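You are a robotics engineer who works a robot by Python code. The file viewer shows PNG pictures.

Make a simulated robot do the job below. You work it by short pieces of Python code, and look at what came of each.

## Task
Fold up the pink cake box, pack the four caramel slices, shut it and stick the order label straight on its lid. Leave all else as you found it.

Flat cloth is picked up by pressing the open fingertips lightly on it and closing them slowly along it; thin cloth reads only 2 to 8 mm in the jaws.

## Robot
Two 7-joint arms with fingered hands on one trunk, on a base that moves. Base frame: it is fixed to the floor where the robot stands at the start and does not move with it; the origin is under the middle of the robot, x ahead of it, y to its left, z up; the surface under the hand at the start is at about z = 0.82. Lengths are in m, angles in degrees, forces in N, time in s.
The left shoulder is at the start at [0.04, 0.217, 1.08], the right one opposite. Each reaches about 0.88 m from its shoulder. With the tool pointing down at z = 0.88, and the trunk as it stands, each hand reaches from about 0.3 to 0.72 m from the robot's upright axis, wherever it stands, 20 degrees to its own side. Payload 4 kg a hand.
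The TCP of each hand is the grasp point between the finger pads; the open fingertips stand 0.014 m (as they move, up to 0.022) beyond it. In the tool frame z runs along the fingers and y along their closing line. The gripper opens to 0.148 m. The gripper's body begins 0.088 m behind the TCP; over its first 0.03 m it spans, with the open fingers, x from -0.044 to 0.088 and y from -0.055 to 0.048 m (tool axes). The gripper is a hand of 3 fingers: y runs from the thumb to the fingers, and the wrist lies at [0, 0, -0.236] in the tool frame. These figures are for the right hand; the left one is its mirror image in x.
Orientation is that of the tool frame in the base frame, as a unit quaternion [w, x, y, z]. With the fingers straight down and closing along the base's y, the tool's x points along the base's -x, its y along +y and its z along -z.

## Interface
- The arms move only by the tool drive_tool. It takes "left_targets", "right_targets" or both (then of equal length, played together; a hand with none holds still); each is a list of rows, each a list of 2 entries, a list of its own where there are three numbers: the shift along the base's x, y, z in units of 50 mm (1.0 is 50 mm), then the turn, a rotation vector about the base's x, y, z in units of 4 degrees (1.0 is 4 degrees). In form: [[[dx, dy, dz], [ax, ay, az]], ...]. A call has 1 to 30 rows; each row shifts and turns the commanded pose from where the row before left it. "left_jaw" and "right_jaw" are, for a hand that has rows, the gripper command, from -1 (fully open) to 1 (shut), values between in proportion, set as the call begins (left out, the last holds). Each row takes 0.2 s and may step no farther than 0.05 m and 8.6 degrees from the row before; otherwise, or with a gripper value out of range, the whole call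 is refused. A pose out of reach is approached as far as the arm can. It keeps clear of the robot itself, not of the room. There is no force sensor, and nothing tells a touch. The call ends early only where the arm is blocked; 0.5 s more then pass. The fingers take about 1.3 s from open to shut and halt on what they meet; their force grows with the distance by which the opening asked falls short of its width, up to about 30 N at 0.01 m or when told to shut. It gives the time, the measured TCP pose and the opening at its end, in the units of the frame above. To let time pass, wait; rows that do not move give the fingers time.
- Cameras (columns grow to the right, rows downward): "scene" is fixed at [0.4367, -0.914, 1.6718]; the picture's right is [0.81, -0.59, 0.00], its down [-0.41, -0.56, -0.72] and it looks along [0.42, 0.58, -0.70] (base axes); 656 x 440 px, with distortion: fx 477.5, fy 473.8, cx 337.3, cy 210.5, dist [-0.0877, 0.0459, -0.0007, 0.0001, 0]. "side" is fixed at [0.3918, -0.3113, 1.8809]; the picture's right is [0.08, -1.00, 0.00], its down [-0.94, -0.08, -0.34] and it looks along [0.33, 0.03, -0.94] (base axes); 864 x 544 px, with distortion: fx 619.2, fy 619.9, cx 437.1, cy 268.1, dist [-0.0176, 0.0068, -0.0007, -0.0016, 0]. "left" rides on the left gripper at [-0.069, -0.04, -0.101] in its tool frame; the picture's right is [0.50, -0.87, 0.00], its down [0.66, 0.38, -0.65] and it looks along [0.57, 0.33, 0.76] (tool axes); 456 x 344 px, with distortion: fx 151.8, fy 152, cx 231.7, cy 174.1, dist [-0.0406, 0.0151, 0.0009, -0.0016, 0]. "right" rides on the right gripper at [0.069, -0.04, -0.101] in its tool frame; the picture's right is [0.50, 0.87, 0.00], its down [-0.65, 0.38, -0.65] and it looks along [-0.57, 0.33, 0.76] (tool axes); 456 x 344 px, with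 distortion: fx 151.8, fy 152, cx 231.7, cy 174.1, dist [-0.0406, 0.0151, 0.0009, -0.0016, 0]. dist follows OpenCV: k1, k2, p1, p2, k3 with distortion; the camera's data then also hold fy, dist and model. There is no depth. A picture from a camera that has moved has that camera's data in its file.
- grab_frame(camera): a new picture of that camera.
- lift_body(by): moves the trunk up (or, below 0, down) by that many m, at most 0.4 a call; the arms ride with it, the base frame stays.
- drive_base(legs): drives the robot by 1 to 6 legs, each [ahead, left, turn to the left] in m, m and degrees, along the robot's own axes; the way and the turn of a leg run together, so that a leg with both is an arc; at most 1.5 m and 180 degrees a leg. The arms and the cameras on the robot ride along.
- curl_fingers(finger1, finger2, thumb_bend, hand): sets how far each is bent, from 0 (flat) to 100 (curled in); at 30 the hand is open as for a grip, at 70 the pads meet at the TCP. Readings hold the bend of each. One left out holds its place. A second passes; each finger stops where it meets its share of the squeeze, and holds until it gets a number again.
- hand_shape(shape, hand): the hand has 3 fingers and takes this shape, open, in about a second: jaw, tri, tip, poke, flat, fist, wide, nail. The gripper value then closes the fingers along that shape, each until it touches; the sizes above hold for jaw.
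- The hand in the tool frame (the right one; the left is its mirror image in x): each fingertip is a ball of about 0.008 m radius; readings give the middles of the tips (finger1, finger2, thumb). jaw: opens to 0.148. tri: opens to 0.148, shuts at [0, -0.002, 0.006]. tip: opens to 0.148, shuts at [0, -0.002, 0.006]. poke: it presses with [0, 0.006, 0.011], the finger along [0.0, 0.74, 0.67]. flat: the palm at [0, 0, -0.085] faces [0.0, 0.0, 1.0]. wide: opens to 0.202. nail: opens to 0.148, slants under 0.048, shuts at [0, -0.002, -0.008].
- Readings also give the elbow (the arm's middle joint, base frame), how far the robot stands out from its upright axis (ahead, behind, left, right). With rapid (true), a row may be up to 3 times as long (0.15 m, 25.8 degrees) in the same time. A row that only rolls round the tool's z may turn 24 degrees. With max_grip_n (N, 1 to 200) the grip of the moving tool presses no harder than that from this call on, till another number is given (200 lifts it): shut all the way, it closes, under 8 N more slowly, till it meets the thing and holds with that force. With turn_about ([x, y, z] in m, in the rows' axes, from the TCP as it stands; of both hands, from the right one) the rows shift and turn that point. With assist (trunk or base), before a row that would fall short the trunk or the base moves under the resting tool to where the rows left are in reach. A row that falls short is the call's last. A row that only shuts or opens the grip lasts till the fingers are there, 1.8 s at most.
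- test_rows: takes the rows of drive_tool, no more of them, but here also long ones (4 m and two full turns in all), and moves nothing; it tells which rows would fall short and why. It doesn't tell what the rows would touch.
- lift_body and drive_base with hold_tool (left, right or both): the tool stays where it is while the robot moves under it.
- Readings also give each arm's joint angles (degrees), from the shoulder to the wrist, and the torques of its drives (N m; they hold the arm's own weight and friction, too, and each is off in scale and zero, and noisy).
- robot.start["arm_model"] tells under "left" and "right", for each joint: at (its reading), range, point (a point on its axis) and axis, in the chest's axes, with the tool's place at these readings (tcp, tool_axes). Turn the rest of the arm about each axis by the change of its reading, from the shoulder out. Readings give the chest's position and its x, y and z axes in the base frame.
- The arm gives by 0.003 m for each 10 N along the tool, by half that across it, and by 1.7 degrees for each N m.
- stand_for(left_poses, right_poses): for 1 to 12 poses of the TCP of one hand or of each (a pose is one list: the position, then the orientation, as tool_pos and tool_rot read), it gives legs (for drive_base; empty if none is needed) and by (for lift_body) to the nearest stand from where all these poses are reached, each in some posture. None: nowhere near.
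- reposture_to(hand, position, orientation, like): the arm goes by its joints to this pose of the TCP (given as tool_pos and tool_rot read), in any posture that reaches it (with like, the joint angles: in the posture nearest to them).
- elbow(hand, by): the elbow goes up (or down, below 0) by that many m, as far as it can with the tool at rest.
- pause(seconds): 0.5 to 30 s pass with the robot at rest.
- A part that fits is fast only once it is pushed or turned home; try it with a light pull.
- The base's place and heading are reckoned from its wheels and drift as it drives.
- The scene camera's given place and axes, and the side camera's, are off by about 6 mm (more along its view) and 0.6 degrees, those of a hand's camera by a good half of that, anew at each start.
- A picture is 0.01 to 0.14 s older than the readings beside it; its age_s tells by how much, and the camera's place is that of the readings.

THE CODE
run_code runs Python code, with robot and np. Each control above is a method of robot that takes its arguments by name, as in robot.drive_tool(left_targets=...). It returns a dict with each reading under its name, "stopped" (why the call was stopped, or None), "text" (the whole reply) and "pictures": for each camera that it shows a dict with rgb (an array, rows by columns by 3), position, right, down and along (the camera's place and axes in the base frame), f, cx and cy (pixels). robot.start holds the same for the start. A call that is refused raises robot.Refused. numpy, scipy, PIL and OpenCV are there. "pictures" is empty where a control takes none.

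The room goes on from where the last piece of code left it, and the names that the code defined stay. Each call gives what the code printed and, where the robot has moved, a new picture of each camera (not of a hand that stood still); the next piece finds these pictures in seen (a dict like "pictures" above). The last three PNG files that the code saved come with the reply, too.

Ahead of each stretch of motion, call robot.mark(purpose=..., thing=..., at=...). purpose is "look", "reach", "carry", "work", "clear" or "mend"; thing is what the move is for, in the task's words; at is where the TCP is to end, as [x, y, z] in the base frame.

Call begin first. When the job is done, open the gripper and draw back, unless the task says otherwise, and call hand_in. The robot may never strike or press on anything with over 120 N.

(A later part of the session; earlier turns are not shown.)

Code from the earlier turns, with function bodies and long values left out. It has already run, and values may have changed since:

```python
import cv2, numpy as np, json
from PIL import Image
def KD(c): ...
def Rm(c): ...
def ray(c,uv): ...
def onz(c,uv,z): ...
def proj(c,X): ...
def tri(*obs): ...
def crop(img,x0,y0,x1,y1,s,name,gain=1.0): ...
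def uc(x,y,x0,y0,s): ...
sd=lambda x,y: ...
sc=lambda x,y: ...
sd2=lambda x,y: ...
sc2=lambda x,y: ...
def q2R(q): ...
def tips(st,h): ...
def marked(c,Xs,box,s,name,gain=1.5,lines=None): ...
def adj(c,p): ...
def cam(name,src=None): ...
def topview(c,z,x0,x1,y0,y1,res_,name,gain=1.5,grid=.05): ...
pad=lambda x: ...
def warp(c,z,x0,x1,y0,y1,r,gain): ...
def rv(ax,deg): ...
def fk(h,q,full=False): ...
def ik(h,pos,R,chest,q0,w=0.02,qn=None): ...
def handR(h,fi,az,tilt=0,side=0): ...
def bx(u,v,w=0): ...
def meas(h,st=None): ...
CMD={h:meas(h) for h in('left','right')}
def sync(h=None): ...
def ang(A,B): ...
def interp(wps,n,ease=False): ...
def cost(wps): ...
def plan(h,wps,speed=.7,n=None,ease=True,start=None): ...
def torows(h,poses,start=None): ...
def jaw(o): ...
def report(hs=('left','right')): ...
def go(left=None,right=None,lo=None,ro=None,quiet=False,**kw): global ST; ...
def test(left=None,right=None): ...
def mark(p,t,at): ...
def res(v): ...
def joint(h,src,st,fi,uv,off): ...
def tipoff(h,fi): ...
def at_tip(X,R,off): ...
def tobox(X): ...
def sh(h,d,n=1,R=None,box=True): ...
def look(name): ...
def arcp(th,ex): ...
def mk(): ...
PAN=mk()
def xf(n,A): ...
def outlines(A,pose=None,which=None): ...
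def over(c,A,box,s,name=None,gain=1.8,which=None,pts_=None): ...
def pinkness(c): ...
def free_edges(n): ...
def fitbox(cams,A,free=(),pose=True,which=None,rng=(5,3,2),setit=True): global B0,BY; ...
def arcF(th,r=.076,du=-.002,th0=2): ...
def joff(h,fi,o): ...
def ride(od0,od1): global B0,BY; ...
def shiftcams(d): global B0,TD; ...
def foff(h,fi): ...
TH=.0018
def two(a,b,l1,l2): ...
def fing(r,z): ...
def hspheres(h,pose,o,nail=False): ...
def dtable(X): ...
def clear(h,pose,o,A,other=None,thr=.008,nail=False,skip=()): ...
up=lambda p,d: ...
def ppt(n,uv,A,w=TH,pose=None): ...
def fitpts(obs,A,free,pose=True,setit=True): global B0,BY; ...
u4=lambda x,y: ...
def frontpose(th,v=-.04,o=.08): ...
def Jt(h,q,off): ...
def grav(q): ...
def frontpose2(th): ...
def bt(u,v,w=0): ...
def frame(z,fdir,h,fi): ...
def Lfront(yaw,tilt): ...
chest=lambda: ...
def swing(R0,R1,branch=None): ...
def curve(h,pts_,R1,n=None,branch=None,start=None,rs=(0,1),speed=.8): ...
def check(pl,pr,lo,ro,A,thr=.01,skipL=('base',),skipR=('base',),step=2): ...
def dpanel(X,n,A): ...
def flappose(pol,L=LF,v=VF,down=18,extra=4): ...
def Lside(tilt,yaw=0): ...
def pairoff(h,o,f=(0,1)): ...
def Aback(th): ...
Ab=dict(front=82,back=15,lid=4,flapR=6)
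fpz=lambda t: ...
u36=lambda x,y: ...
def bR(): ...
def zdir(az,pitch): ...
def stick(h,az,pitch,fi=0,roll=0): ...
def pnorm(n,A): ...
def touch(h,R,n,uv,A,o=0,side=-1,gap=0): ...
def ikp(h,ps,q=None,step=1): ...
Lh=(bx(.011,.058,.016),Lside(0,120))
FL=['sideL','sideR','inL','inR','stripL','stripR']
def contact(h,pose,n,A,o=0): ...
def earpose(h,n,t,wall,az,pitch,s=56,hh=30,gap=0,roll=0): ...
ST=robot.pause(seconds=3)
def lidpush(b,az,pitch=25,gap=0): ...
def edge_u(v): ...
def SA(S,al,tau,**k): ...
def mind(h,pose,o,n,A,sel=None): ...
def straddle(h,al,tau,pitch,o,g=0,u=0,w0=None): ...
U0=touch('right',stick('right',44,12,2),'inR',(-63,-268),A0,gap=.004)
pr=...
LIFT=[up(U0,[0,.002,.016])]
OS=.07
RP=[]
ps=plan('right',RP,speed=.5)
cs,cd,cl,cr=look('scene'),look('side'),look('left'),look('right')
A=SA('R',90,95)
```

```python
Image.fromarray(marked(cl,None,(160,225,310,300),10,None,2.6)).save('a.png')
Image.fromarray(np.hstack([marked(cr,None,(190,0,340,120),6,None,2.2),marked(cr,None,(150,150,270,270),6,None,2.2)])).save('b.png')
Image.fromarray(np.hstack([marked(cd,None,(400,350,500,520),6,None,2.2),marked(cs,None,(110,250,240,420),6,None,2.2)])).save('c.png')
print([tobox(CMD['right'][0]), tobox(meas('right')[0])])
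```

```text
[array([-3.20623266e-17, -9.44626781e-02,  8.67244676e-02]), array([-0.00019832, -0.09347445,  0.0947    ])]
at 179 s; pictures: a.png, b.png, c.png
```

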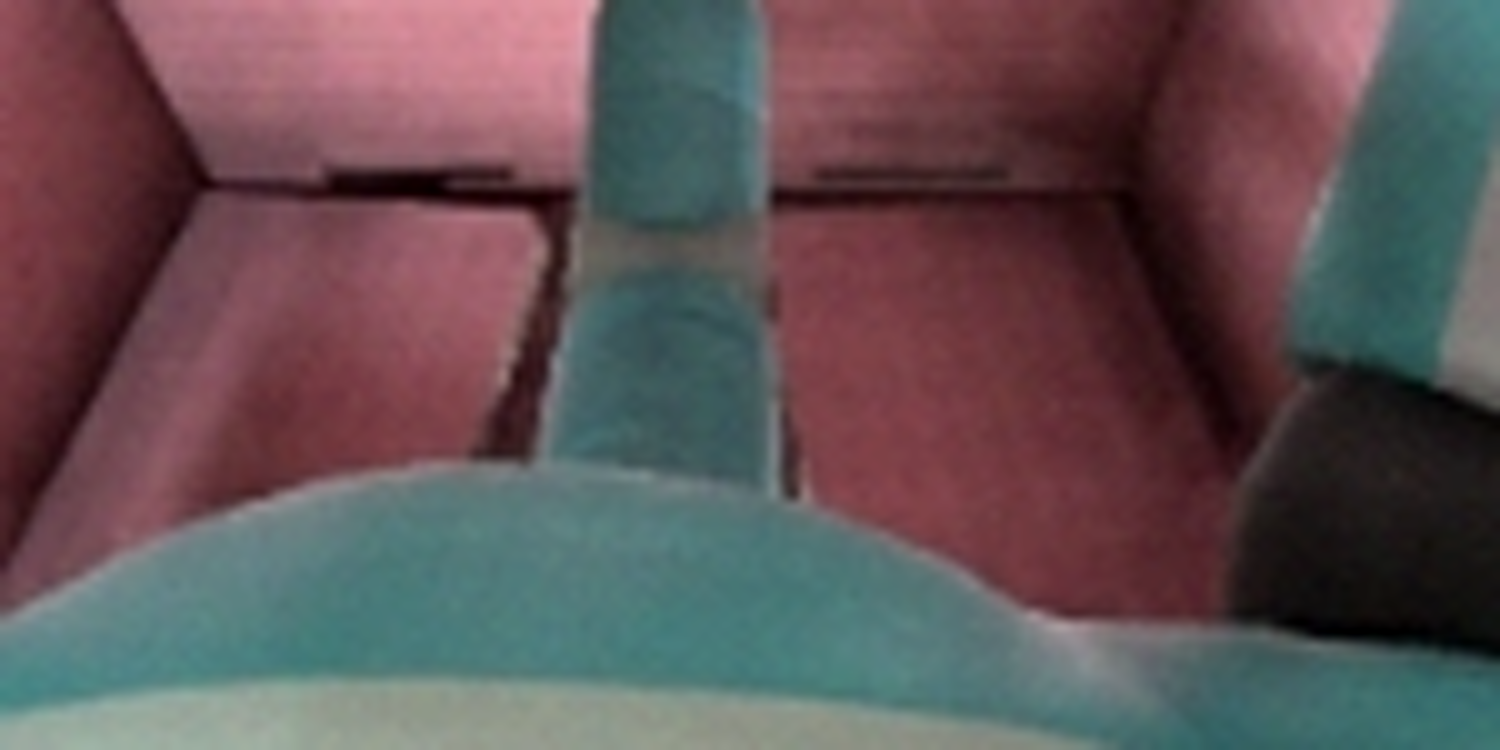

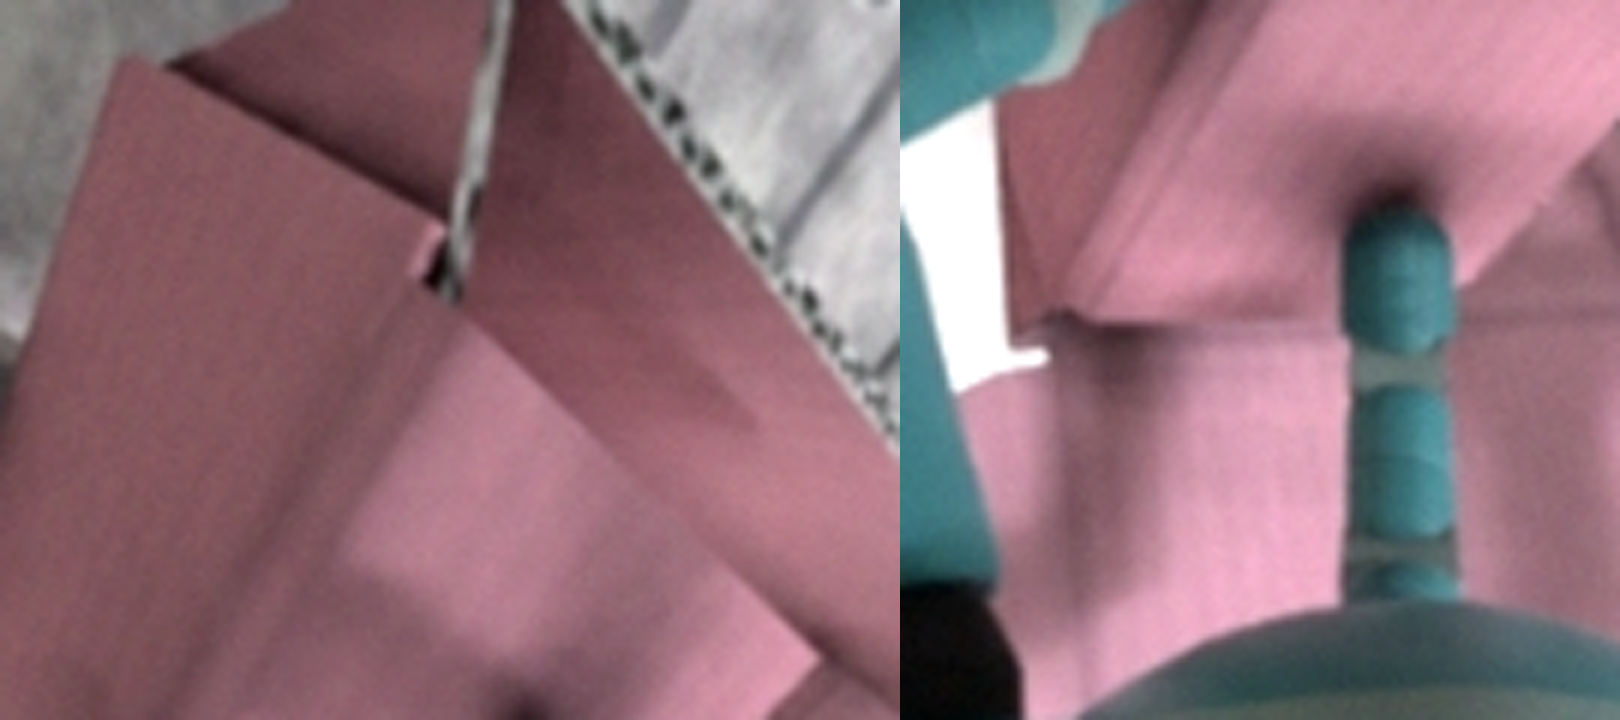

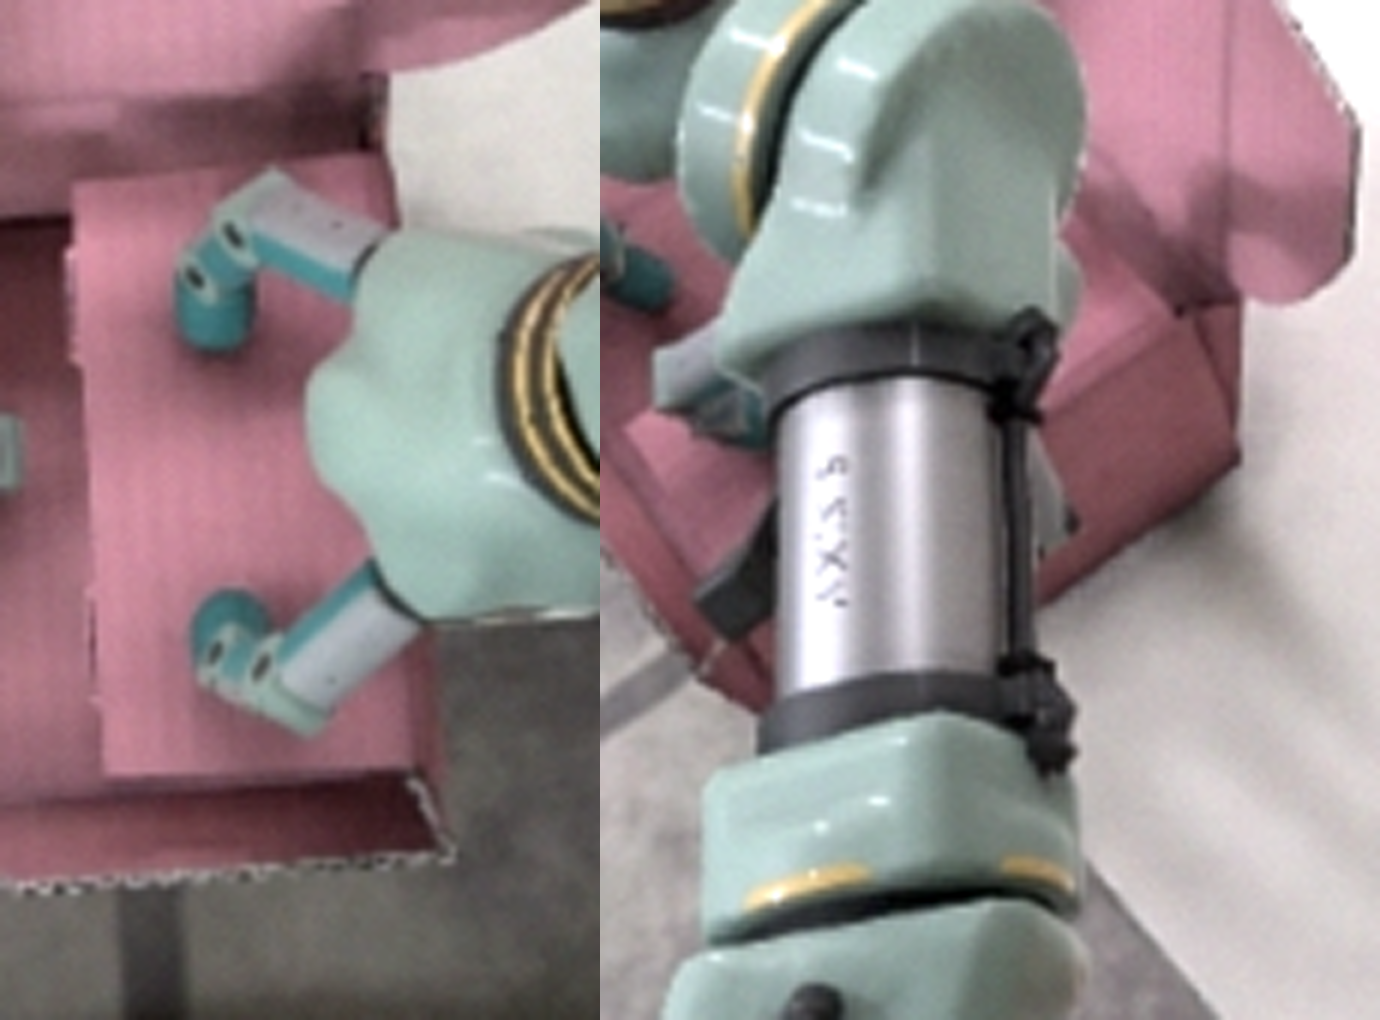

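```python
def px(x,y,x0,y0,s): return np.array([x0+(x+.5)/s-.5,y0+(y+.5)/s-.5])
A=dict(SA('R',97,80),earFR=105,earBR=100,front=75,back=76)
obs=[(cl,'earFR',(-81.5,-193),px(540,212,160,225,10)),(cl,'earFR',(-122,-193),px(470,455,160,225,10)),(cl,'earBR',(122,-193),px(800,490,160,225,10)),
(cd,'inR',(73.5,-283),px(75,183,400,350,6)),(cd,'inR',(-73.5,-283),px(105,773,400,350,6)),(cd,'front',(-156,-120),px(452,855,400,350,6)),(cd,'back',(157,-120),px(383,72,400,350,6)),
(cr,'sideR',(-80,-200.5),px(443,225,190,0,6)),(cr,'inR',(-73.5,-283),px(820,657,190,0,6)),(cr,'sideR',(-80,-122),px(128,55,190,0,6)),(cr,'inR',(-75,-208),px(440,293,190,0,6)),(cr,'earFR',(-154,-138),px(455,290,190,0,6)),(cs,'sideR',(80,-200.5),px(1193-600,315,110,250,6))]
fitpts(obs,A,['sideR','stripR','inR','earFR','earBR','front','back'],pose=False)
over(cl,A,(160,225,310,300),10,'a.png',gain=2.6); over(cr,A,(150,0,400,220),6,'b.png',gain=2.2)
print(clear('right',meas('right'),OS,A))
for n,uv in (('earFR',[(-153,-172),(-138,-193),(-81.5,-193)]),('earBR',[(151,-172),(137,-193),(81.5,-193)]),('stripR',[(0,-200.5),(0,-208)]),('inR',[(0,-283)])): print(n,(tobox(ppt(n,uv,A,TH/2))*1000).round(1).tolist())
```

```text
pts [ 0.4554 -0.2351  8.8887] {'sideR': np.float64(95.0), 'stripR': np.float64(21.1), 'inR': np.float64(61.8), 'earFR': np.float64(114.0), 'earBR': np.float64(112.5), 'front': np.float64(80.5), 'back': np.float64(76.9)} res [5.1 0.6 0.5 0.5 1.7 3.2 1.2 6.2 5.3 4.8 5.4 8.5 0.9]
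sideR:f2d 5 | stripR:f2d 8 | inR:f0d 1,f1d 2
earFR [[-45.2, -98.9, 80.7], [-23.8, -90.4, 69.1], [-14.4, -90.4, 13.4]]
earBR [[49.3, -100.1, 80.9], [27.2, -92.1, 71.7], [14.6, -92.1, 17.6]]
stripR [[0.0, -115.1, 79.1], [0.0, -111.8, 85.8]]
inR [-0.0, -36.9, 88.6]
at 179 s; pictures: a.png, b.png
```

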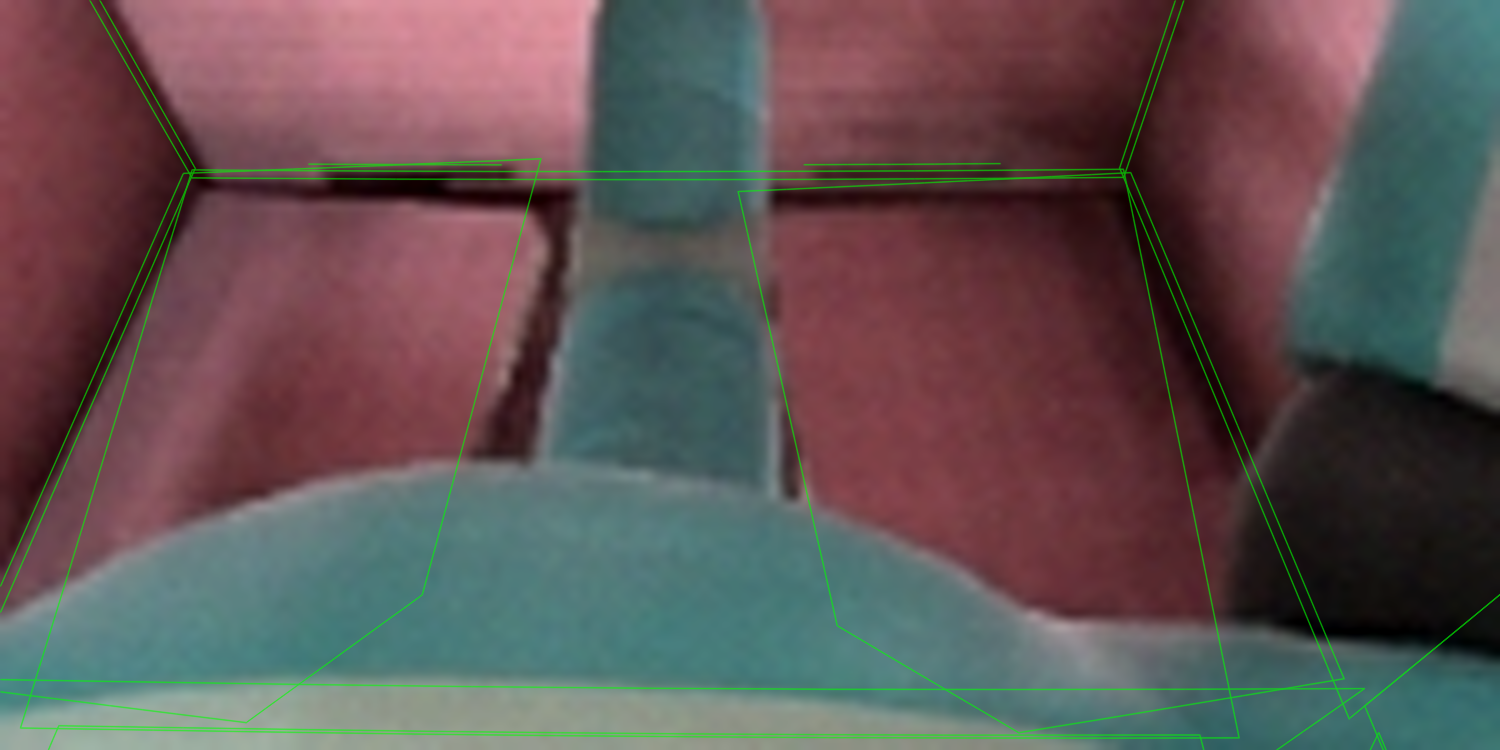

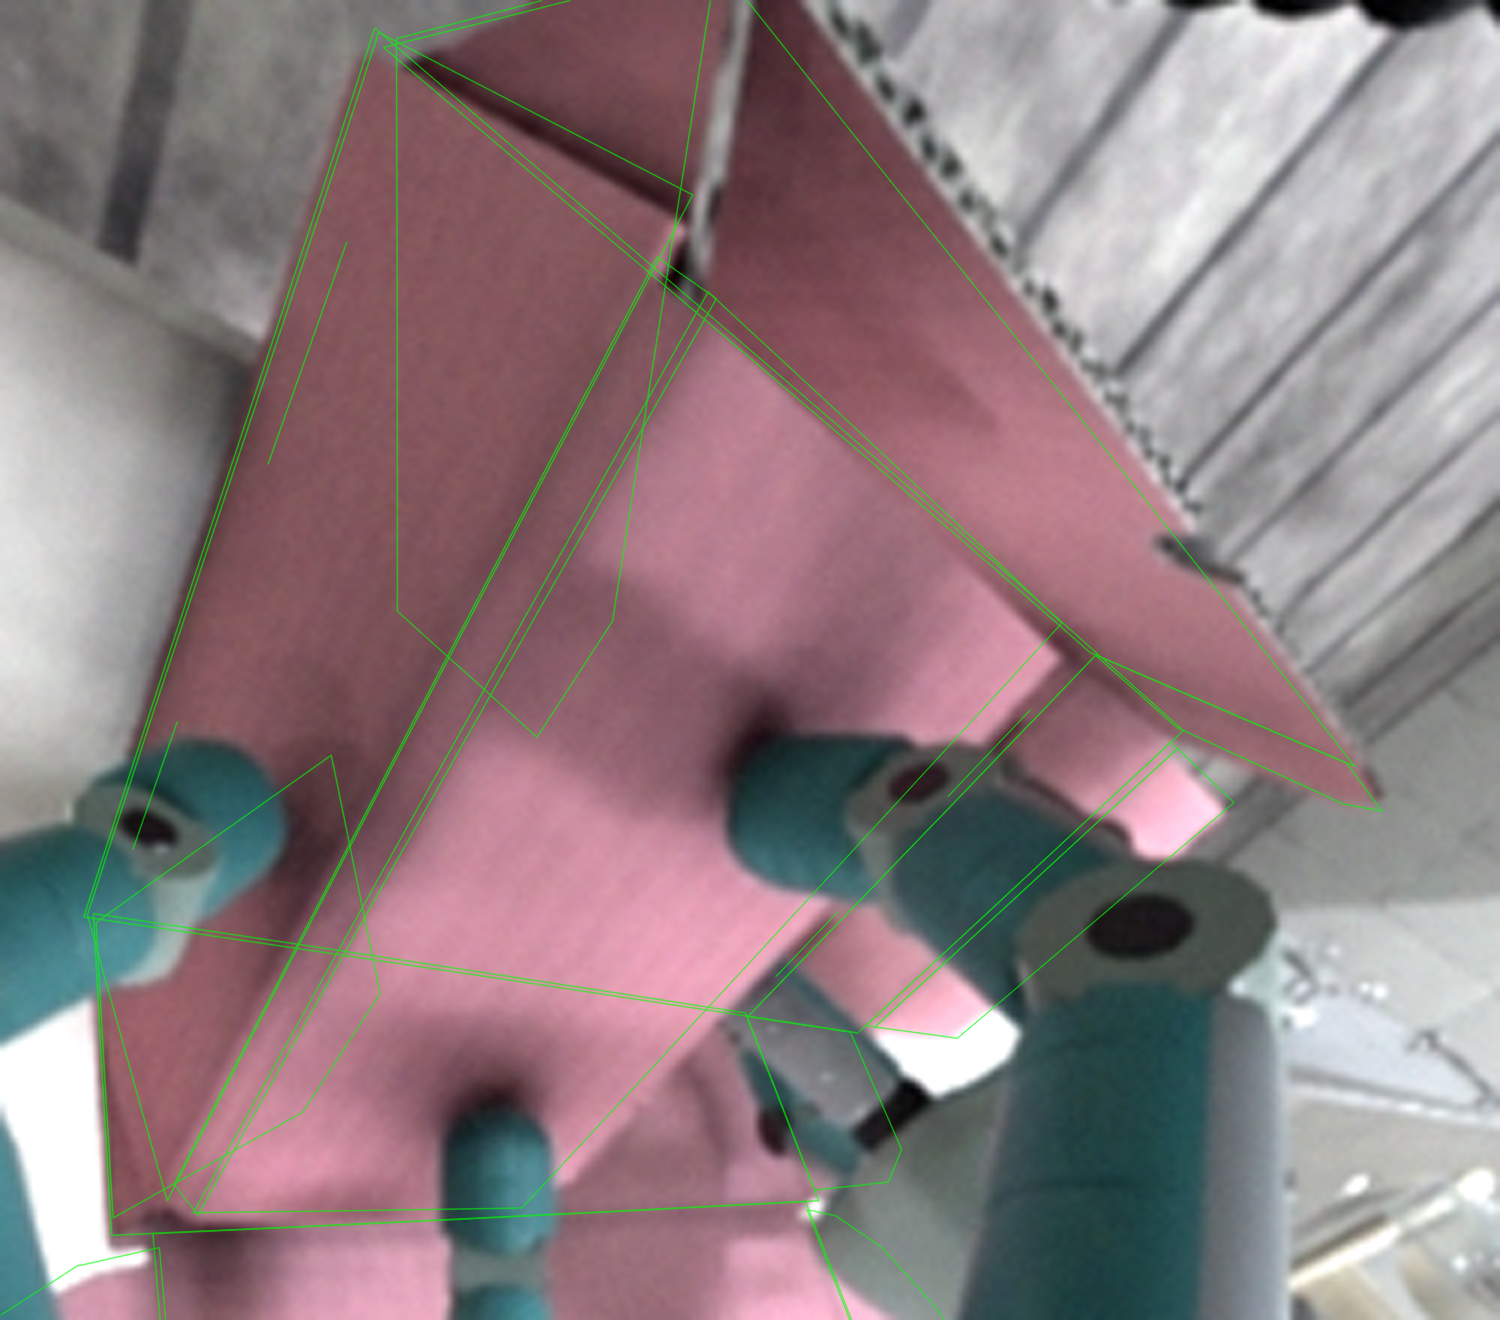

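```python
def pairpose(h,al,tau,d,pitch,o,f1=.5,u=0):
    S=h[0].upper(); sg=-1 if S=='R' else 1; A=dict(Ab,**{'side'+S:al,'strip'+S:tau*f1,'in'+S:tau*(1-f1)})
    R=stick(h,-sg*90,min(pitch,89.99),2); X=ppt('in'+S,[(u,sg*(208+d))],A,TH/2)-pnorm('in'+S,A)*.0092
    return (X-R@(joff(h,0,o)+joff(h,1,o))/2-[0,0,.002],R),A
print('pair now',tobox(np.array(tips(ST,'right'))).round(4))
Q1,A=pairpose('right',88.5,76,41,60,OS); print(tobox(Q1[0]),'thumb',tobox(Q1[0]+Q1[1]@joff('right',2,OS)),clear('right',Q1,OS,A))
mark('mend','pink cake box right inner wall',Q1[0])
go(None,plan('right',[Q1],n=3))
cs,cd,cl,cr=look('scene'),look('side'),look('left'),look('right')
A.update(front=79,back=77,earFR=90,earBR=92)
over(cl,A,(160,225,310,300),10,'a.png',gain=2.6); over(cr,A,(150,0,400,220),6,'b.png',gain=2.2); over(cd,A,(400,350,500,520),6,'c.png')
```

```text
pair now [[-0.0383 -0.0717  0.0991]
 [ 0.0368 -0.0726  0.0988]
 [-0.0005 -0.1311  0.0715]]
[ 2.78123286e-17 -1.04163010e-01  9.76703525e-02] thumb [ 3.57202713e-17 -1.38402103e-01  7.09742001e-02] sideR:f2d 5 | stripR:f2d 7 | inR:f0d -2,f1d -2
right pos [ 0.4708 -0.3355  0.9176] err [-0.6  2.5  0.9] ang 0.5 open 0.0689 bend [52.0, 51.0, 51.0] q [83.4, 48.1, -72.5, 105.1, -101.8, 94.7, 114.2] 
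   tips [[0.0369, 0.019, 0.0067], [-0.0371, 0.0209, 0.0056], [0.0002, -0.0438, 0.006]] tq [11.69, 0.86, 4.09, 0.64, 0.1, -0.24, -0.03]
at 181 s; pictures: scene, right, side, a.png, b.png, c.png
```

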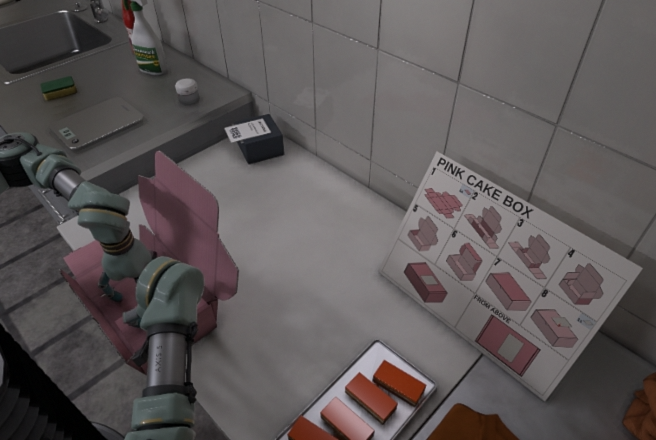

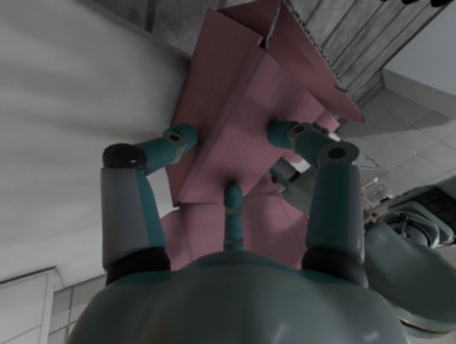

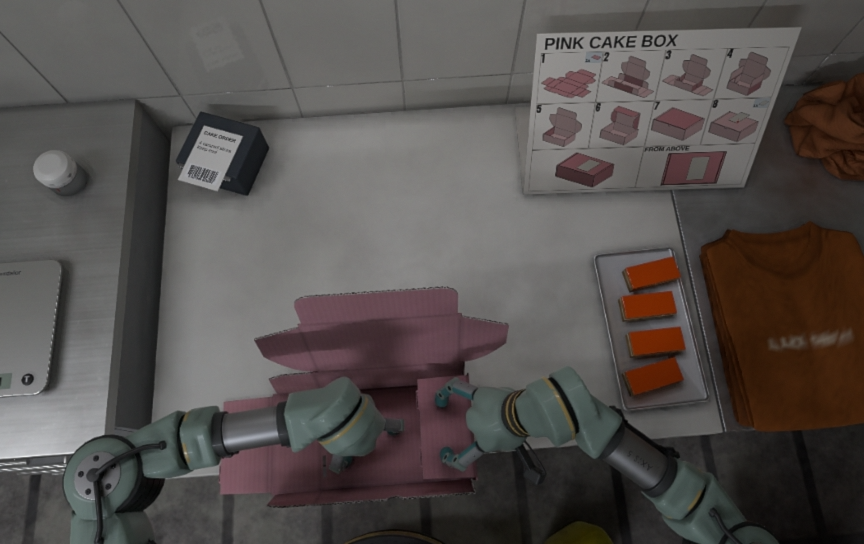

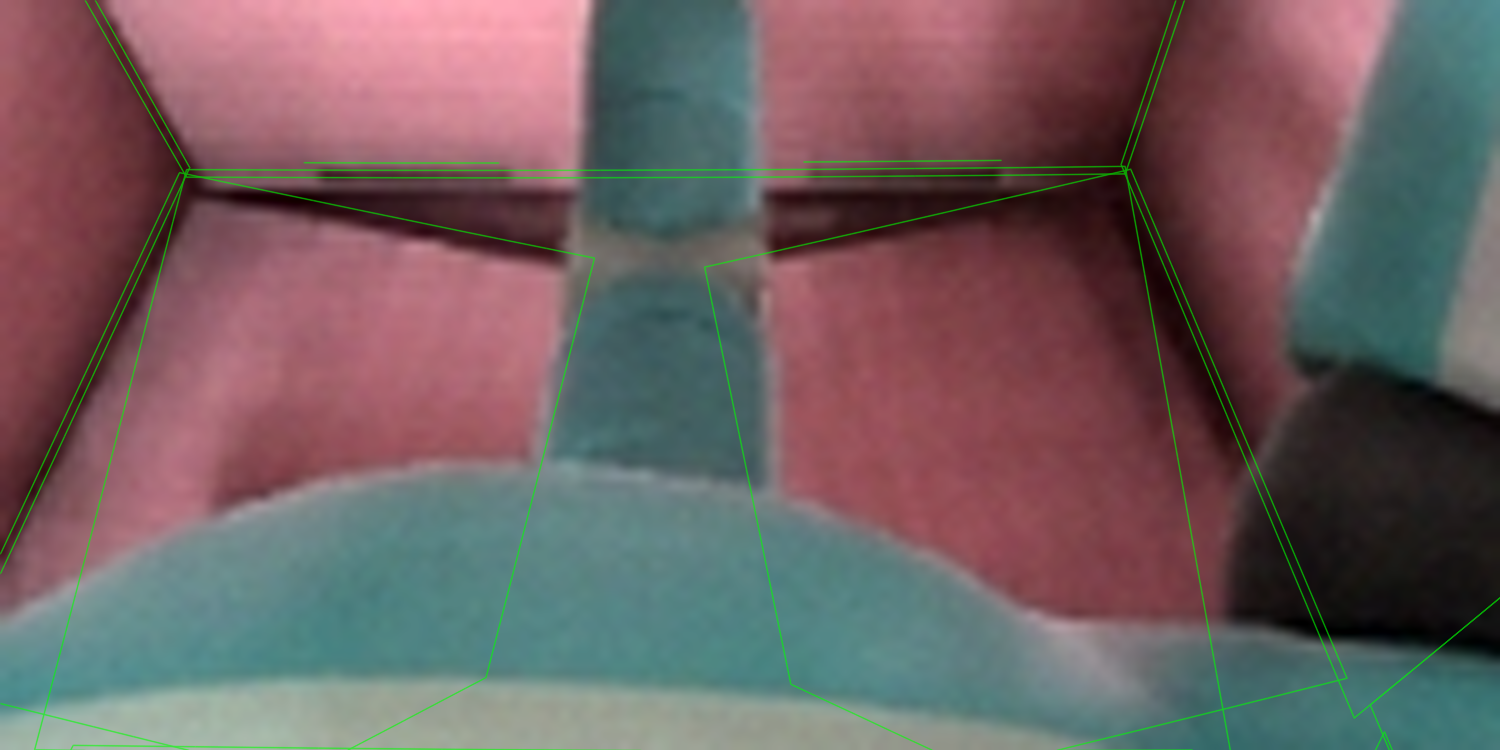

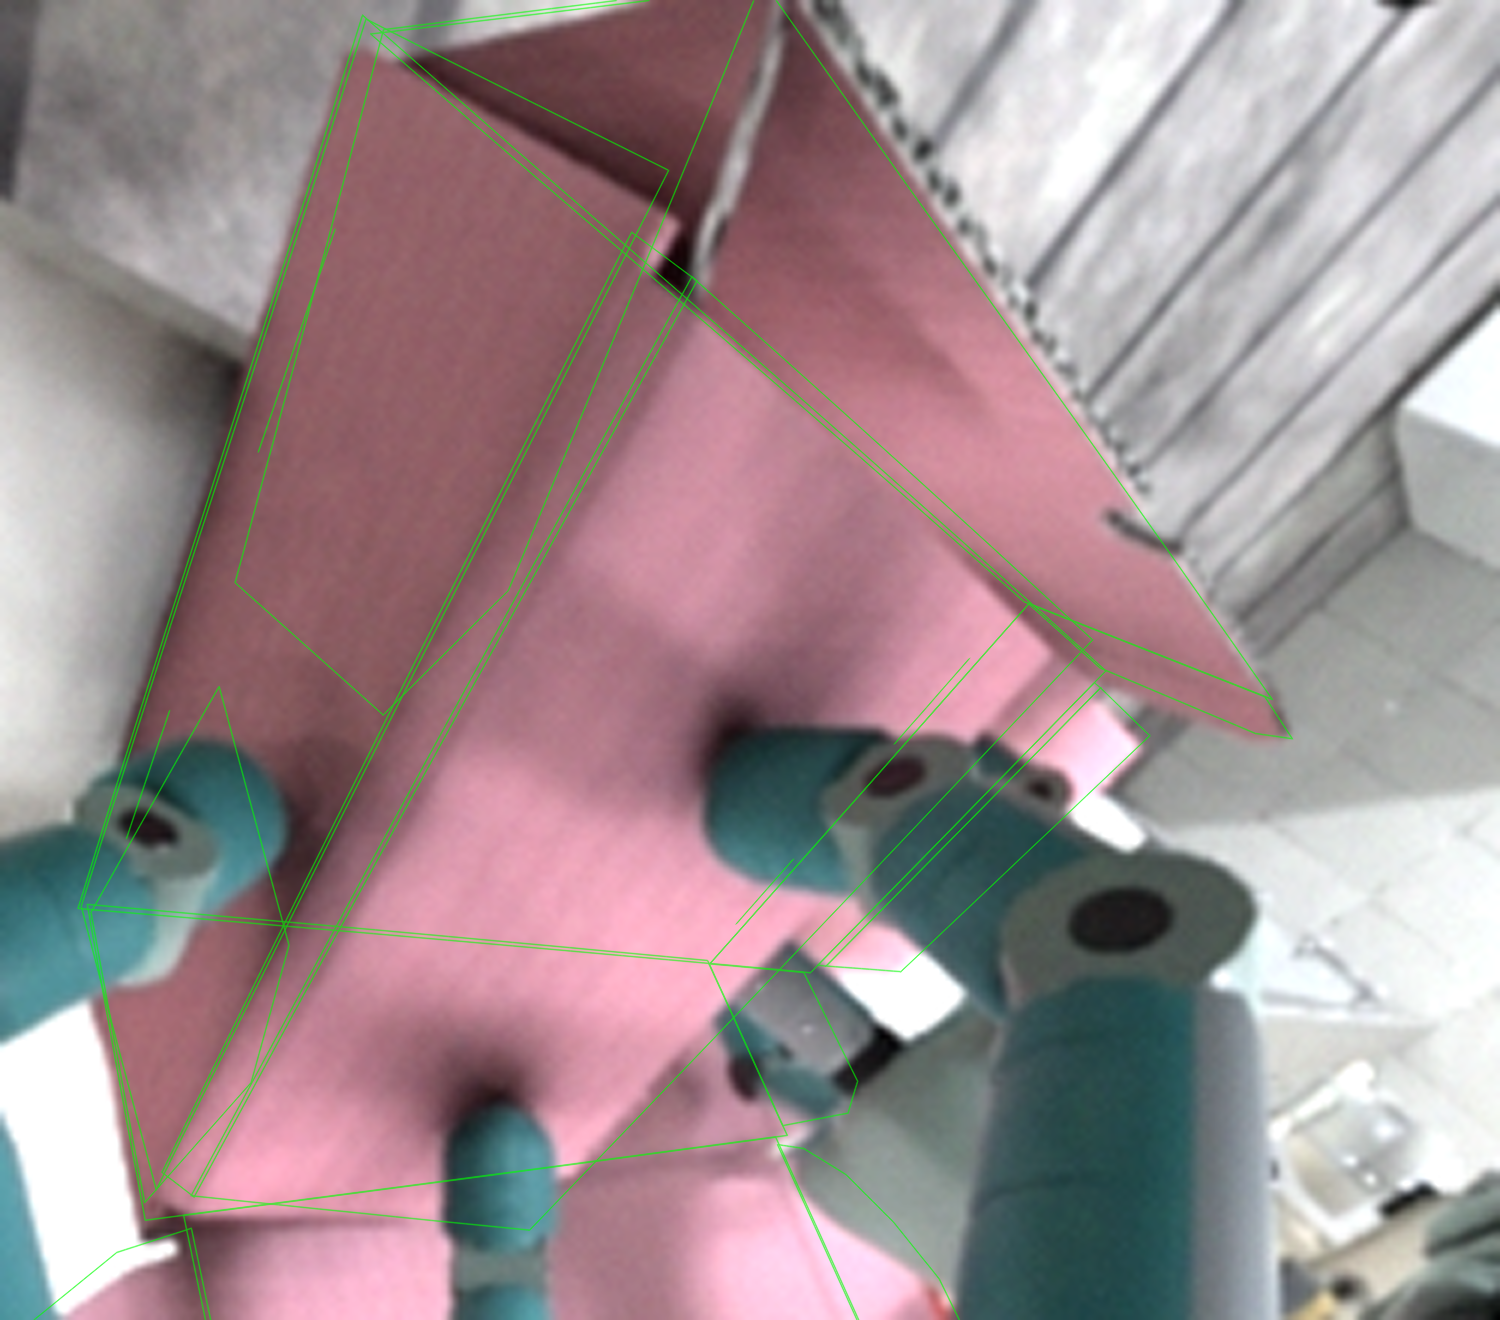

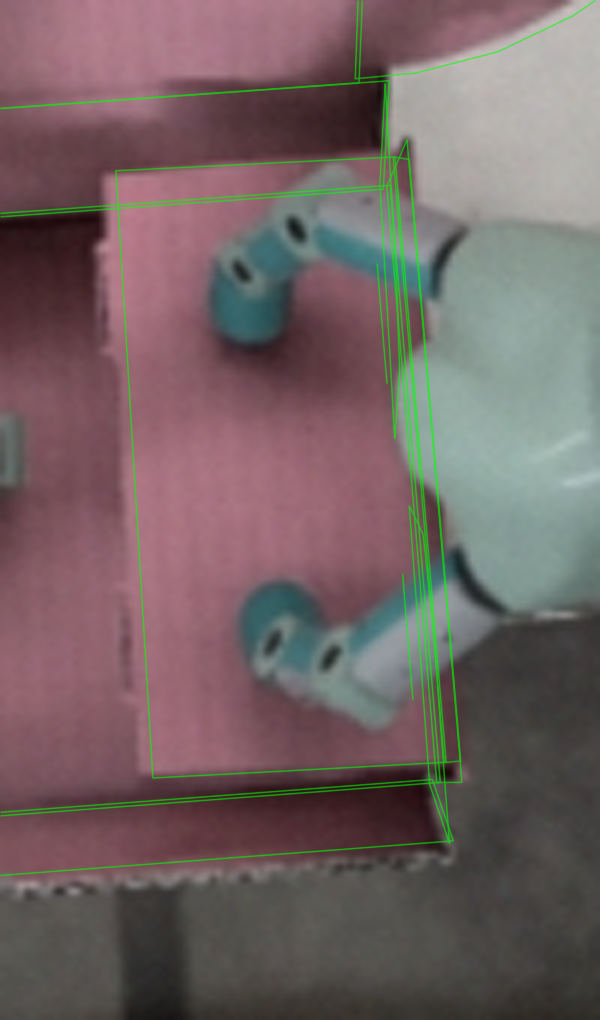

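```python
Ab.update(front=75,back=75,earFR=91,earBR=91)
Q=[]
for al,tau,d,pi,f1 in [(88,90,41,61,.42),(87.5,104,41,63,.38),(87.5,118,43,66,.35)]:
    q,A=pairpose('right',al,tau,d,pi,OS,f1); Q.append(q); print(tobox(q[0]).round(4),'thumb',tobox(q[0]+q[1]@joff('right',2,OS)).round(4),clear('right',q,OS,A))
mark('work','pink cake box right inner wall',Q[-1][0])
go(None,plan('right',Q,n=5))
cs,cd,cl,cr=look('scene'),look('side'),look('left'),look('right')
over(cl,A,(160,225,310,300),10,'a.png',gain=2.6); over(cr,A,(150,0,400,220),6,'b.png',gain=2.2); over(cd,A,(400,350,500,520),6,'c.png')
```

```text
[-0.     -0.1014  0.0889] thumb [ 0.     -0.1361  0.0628] sideR:f2d 3 | inR:f0d -2,f1d -2
[-0.     -0.1008  0.0797] thumb [-0.     -0.1364  0.0549] sideR:f2d 3 | inR:f0d -2,f1d -2
[-0.     -0.1     0.0697] thumb [-0.     -0.1369  0.0467] sideR:f2d 4 | inR:f0d -2,f1d -2
right pos [ 0.4706 -0.3349  0.907 ] err [-0.2 -0.9 18.3] ang 2.2 open 0.0715 bend [51.0, 50.0, 51.0] q [84.5, 46.3, -75.0, 105.0, -105.1, 96.1, 115.1] 
   tips [[0.0372, 0.0246, 0.0049], [-0.0371, 0.0241, 0.0048], [0.0002, -0.0438, 0.006]] tq [0.69, -2.1, -5.12, 1.27, -1.55, 0.52, -0.02]
at 182 s; pictures: scene, right, side, a.png, b.png, c.png
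```

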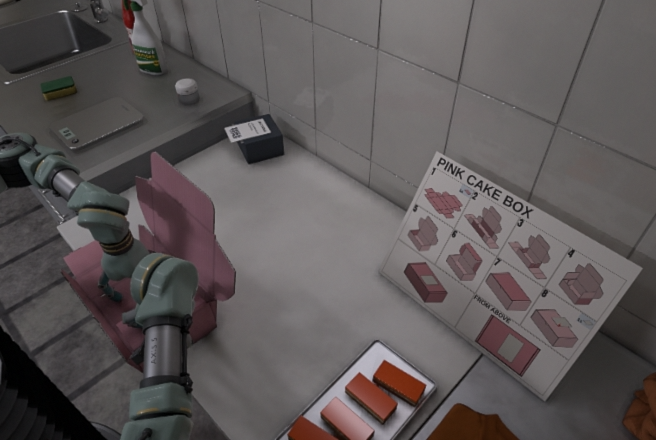

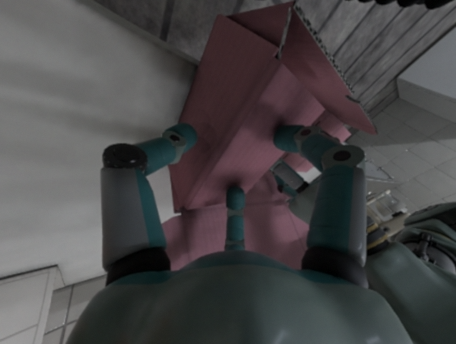

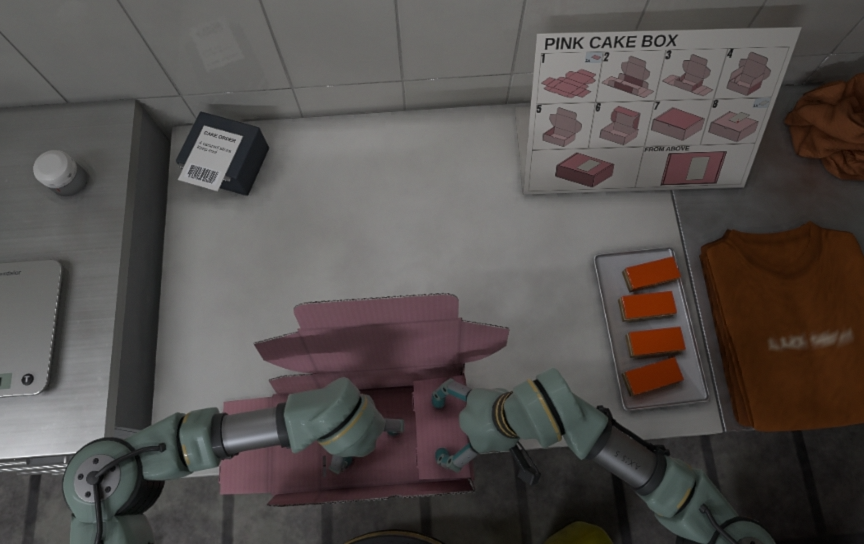

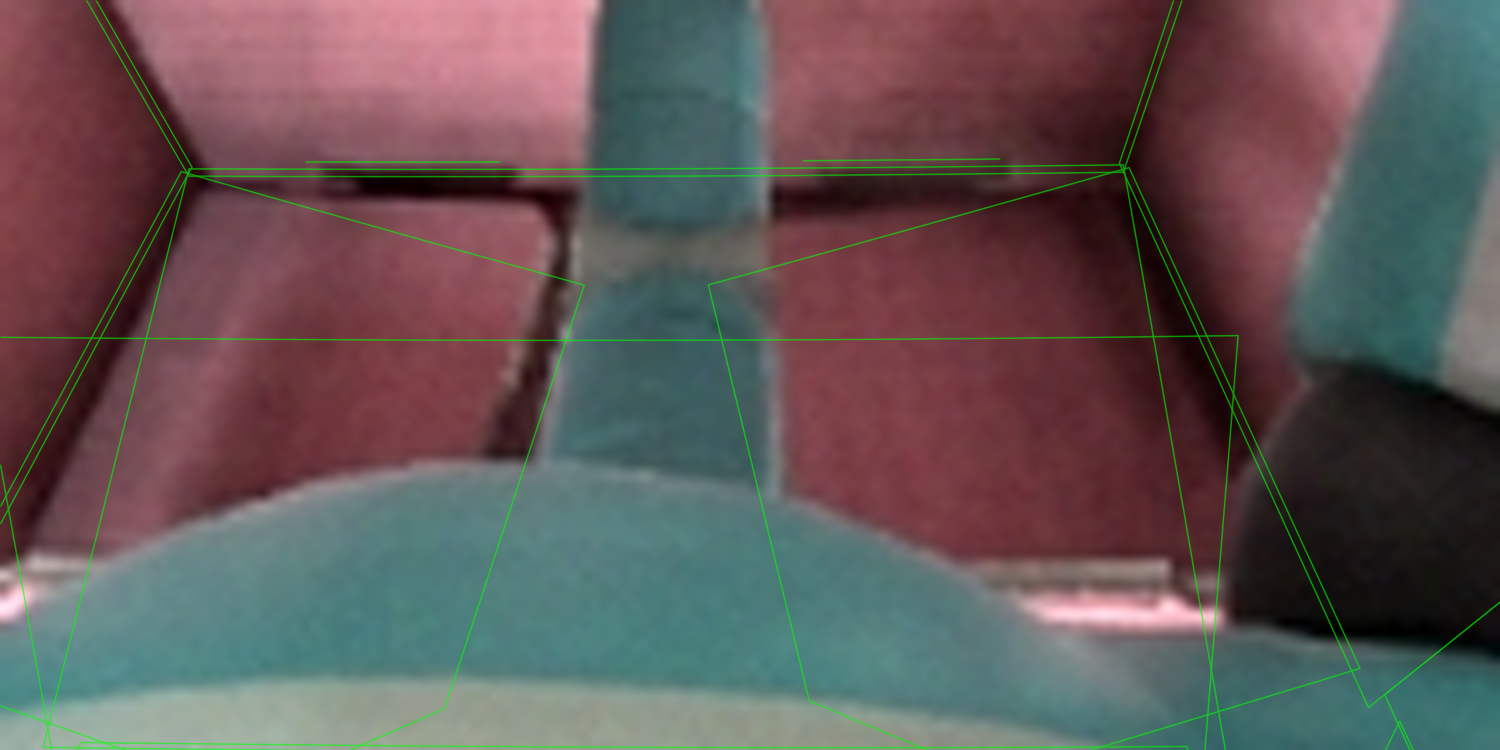

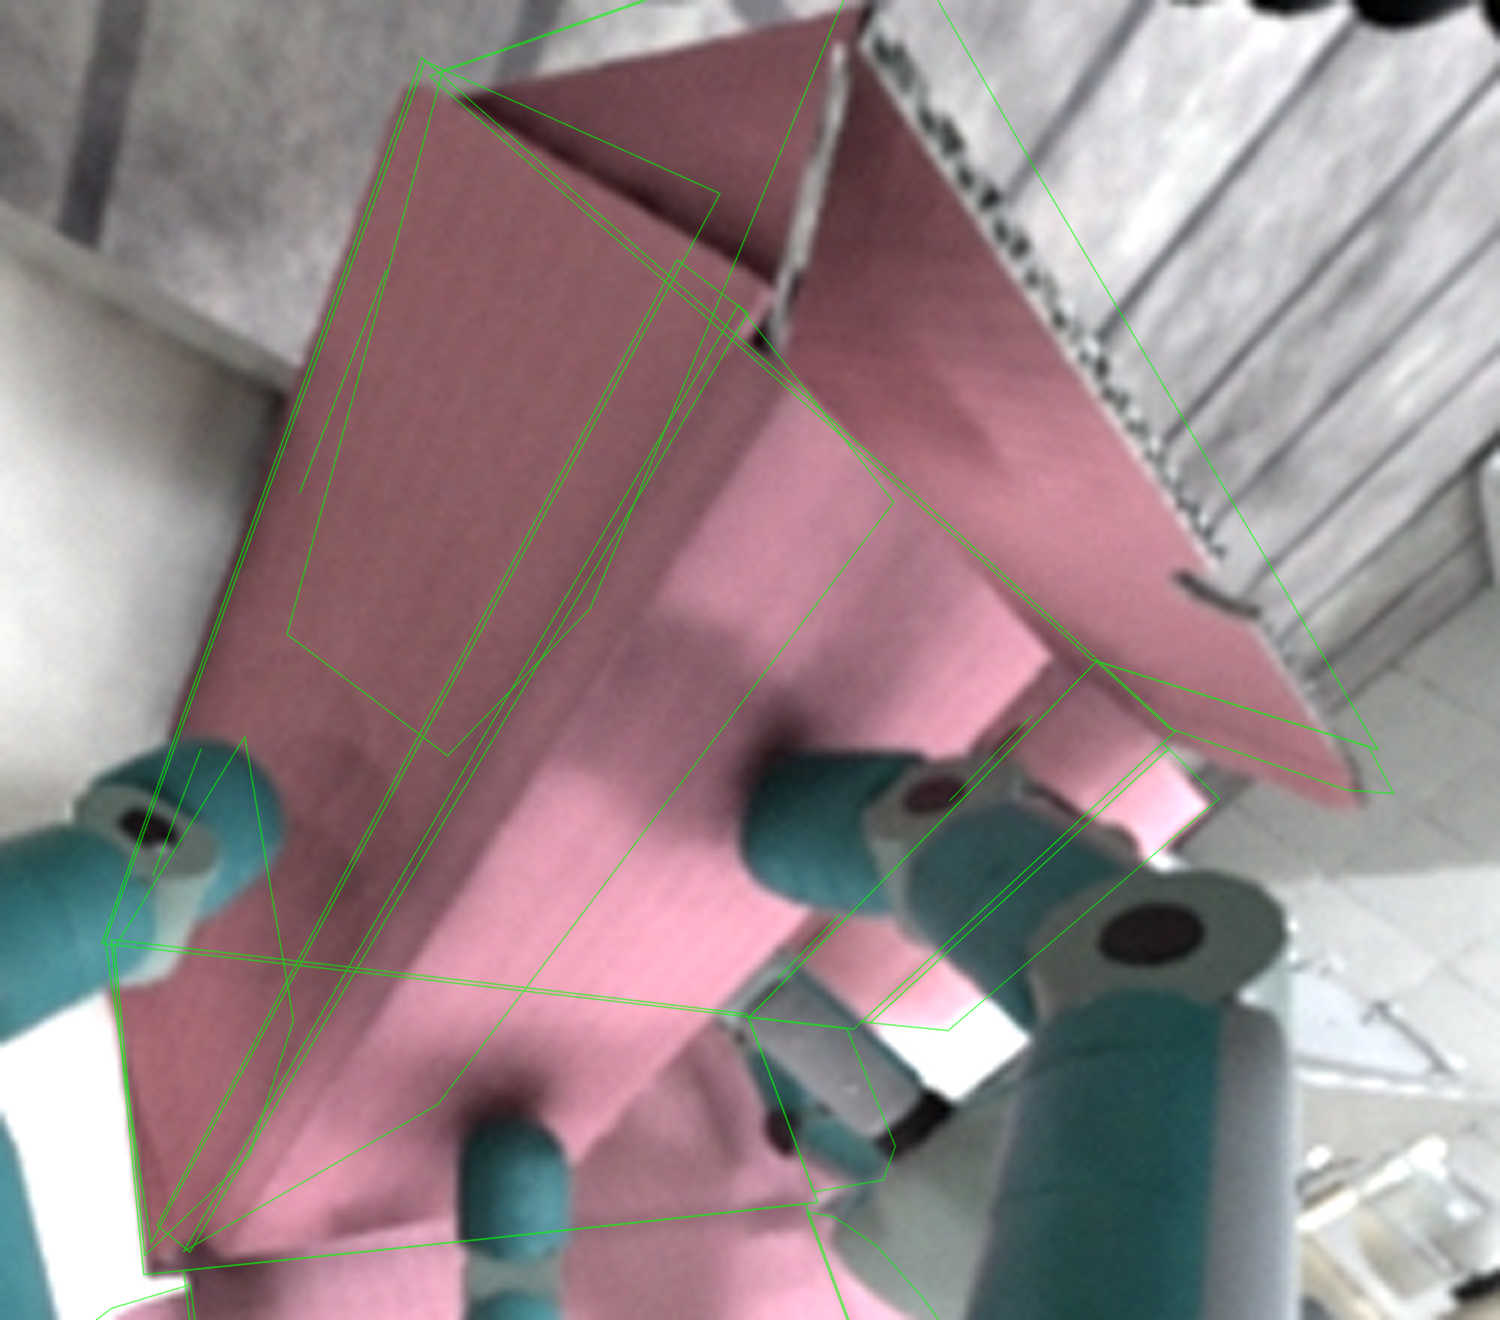

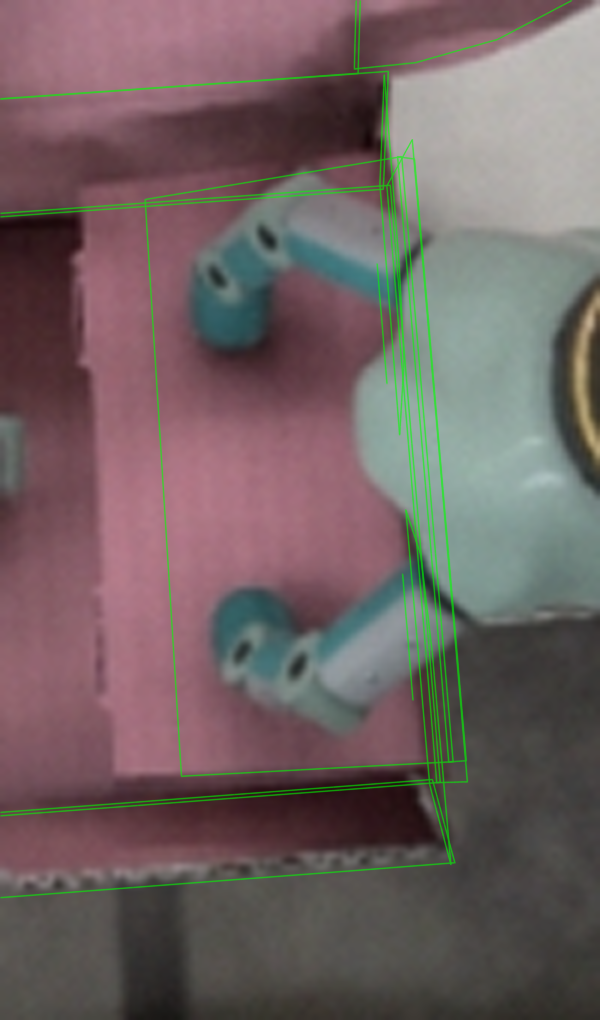

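```python
Aj=dict(Ab,sideR=96,stripR=15,inR=75,earFR=112,earBR=112,front=78,back=77,lid=.5)
def Lhook(A,pitch=52,az=-8,depth=14,gap=0,v=0.):
    z=zdir(az,pitch); R=frame(z,zdir(az,pitch-90),'left',2)
    X=ppt('tuck',[(381-depth,v*1000)],A,TH/2)-pnorm('tuck',A)*(.0092+gap)
    return (X-R@joff('left',2,.08),R)
H0=Lhook(dict(Aj,back=74),gap=.004); H1=Lhook(dict(Aj,back=90,lid=6))
print(tobox(H0[0]),tobox(H1[0]),clear('left',H0,.08,dict(Aj,back=74),(CMD['right'],OS),thr=.02),'|',clear('left',H1,.08,dict(Aj,back=90,lid=6),(CMD['right'],OS),thr=.02))
c0=tobox(H0[0])
pl=curve('left',[bx(.008,.058,.06),bx(.025,.04,.20),bx(c0[0]-.045,c0[1]+.008,c0[2]+.028),bx(c0[0]-.004,c0[1],c0[2]+.03),H0[0]],H0[1],rs=(.15,.75),speed=.8)
print(len(pl)); check(pl,None,.08,OS,Aj,thr=.012,step=1,skipR=('base','inR','sideR','stripR','earFR','earBR'))
print([clear('left',p,.08,Aj,(CMD['right'],OS),thr=.03,skip=tuple(PAN)) for p in pl[::2]])
print(ikp('left',pl+[H1])[::2]); test(pl,None)
```

```text
[0.12894963 0.00577826 0.24892831] [0.02608419 0.00577826 0.26288757] lid:f0d 14 | tuck:f0d 14,f2m -1,f2d -1 | tuck:f2m 3,f2d 0
15
0 L[ table:f0d 4,f1d 4,f2d 4 ] R[  ]
10 L[ tuck:f2d 1 ] R[  ]
11 L[ tuck:f2d 8 ] R[  ]
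12 L[ tuck:f0d 11 ] R[  ]
13 L[ tuck:f0d 6 ] R[  ]
14 L[ lid:f0d 2 | tuck:f0d 2,f2m 10 ] R[  ]
['table:f0m 21,f0d 4,f1m 21,f1d 4,f2m 21,f2d 4', '', '', '', '', '', '', '']
[(array([  89.,   15.,  -91.,   95., -126.,  108.,   78.]), np.float64(0.0)), (array([  93.,   16.,  -90.,   99., -125.,  110.,   77.]), np.float64(0.0)), (array([ 101.,   17.,  -88.,  104., -126.,  110.,   73.]), np.float64(0.0)), (array([ 110.,   15.,  -87.,  103., -126.,  111.,   65.]), np.float64(0.0)), (array([ 116.,   13.,  -88.,   96., -126.,  109.,   54.]), np.float64(0.0)), (array([ 118.,   11.,  -91.,   91., -131.,  103.,   46.]), np.float64(0.0)), (array([ 116.,    9.,  -91.,   86., -131.,  101.,   43.]), np.float64(0.0001)), (array([ 114.,   10.,  -92.,   88., -134.,   99.,   46.]), np.float64(0.0))]
every row is in reach
left fingertips at the last pose, as now bent (base frame): [[0.568, -0.169, 1.049], [0.569, -0.253, 1.049], [0.625, -0.21, 1.093]]
at 182 s; pictures: scene, side
```

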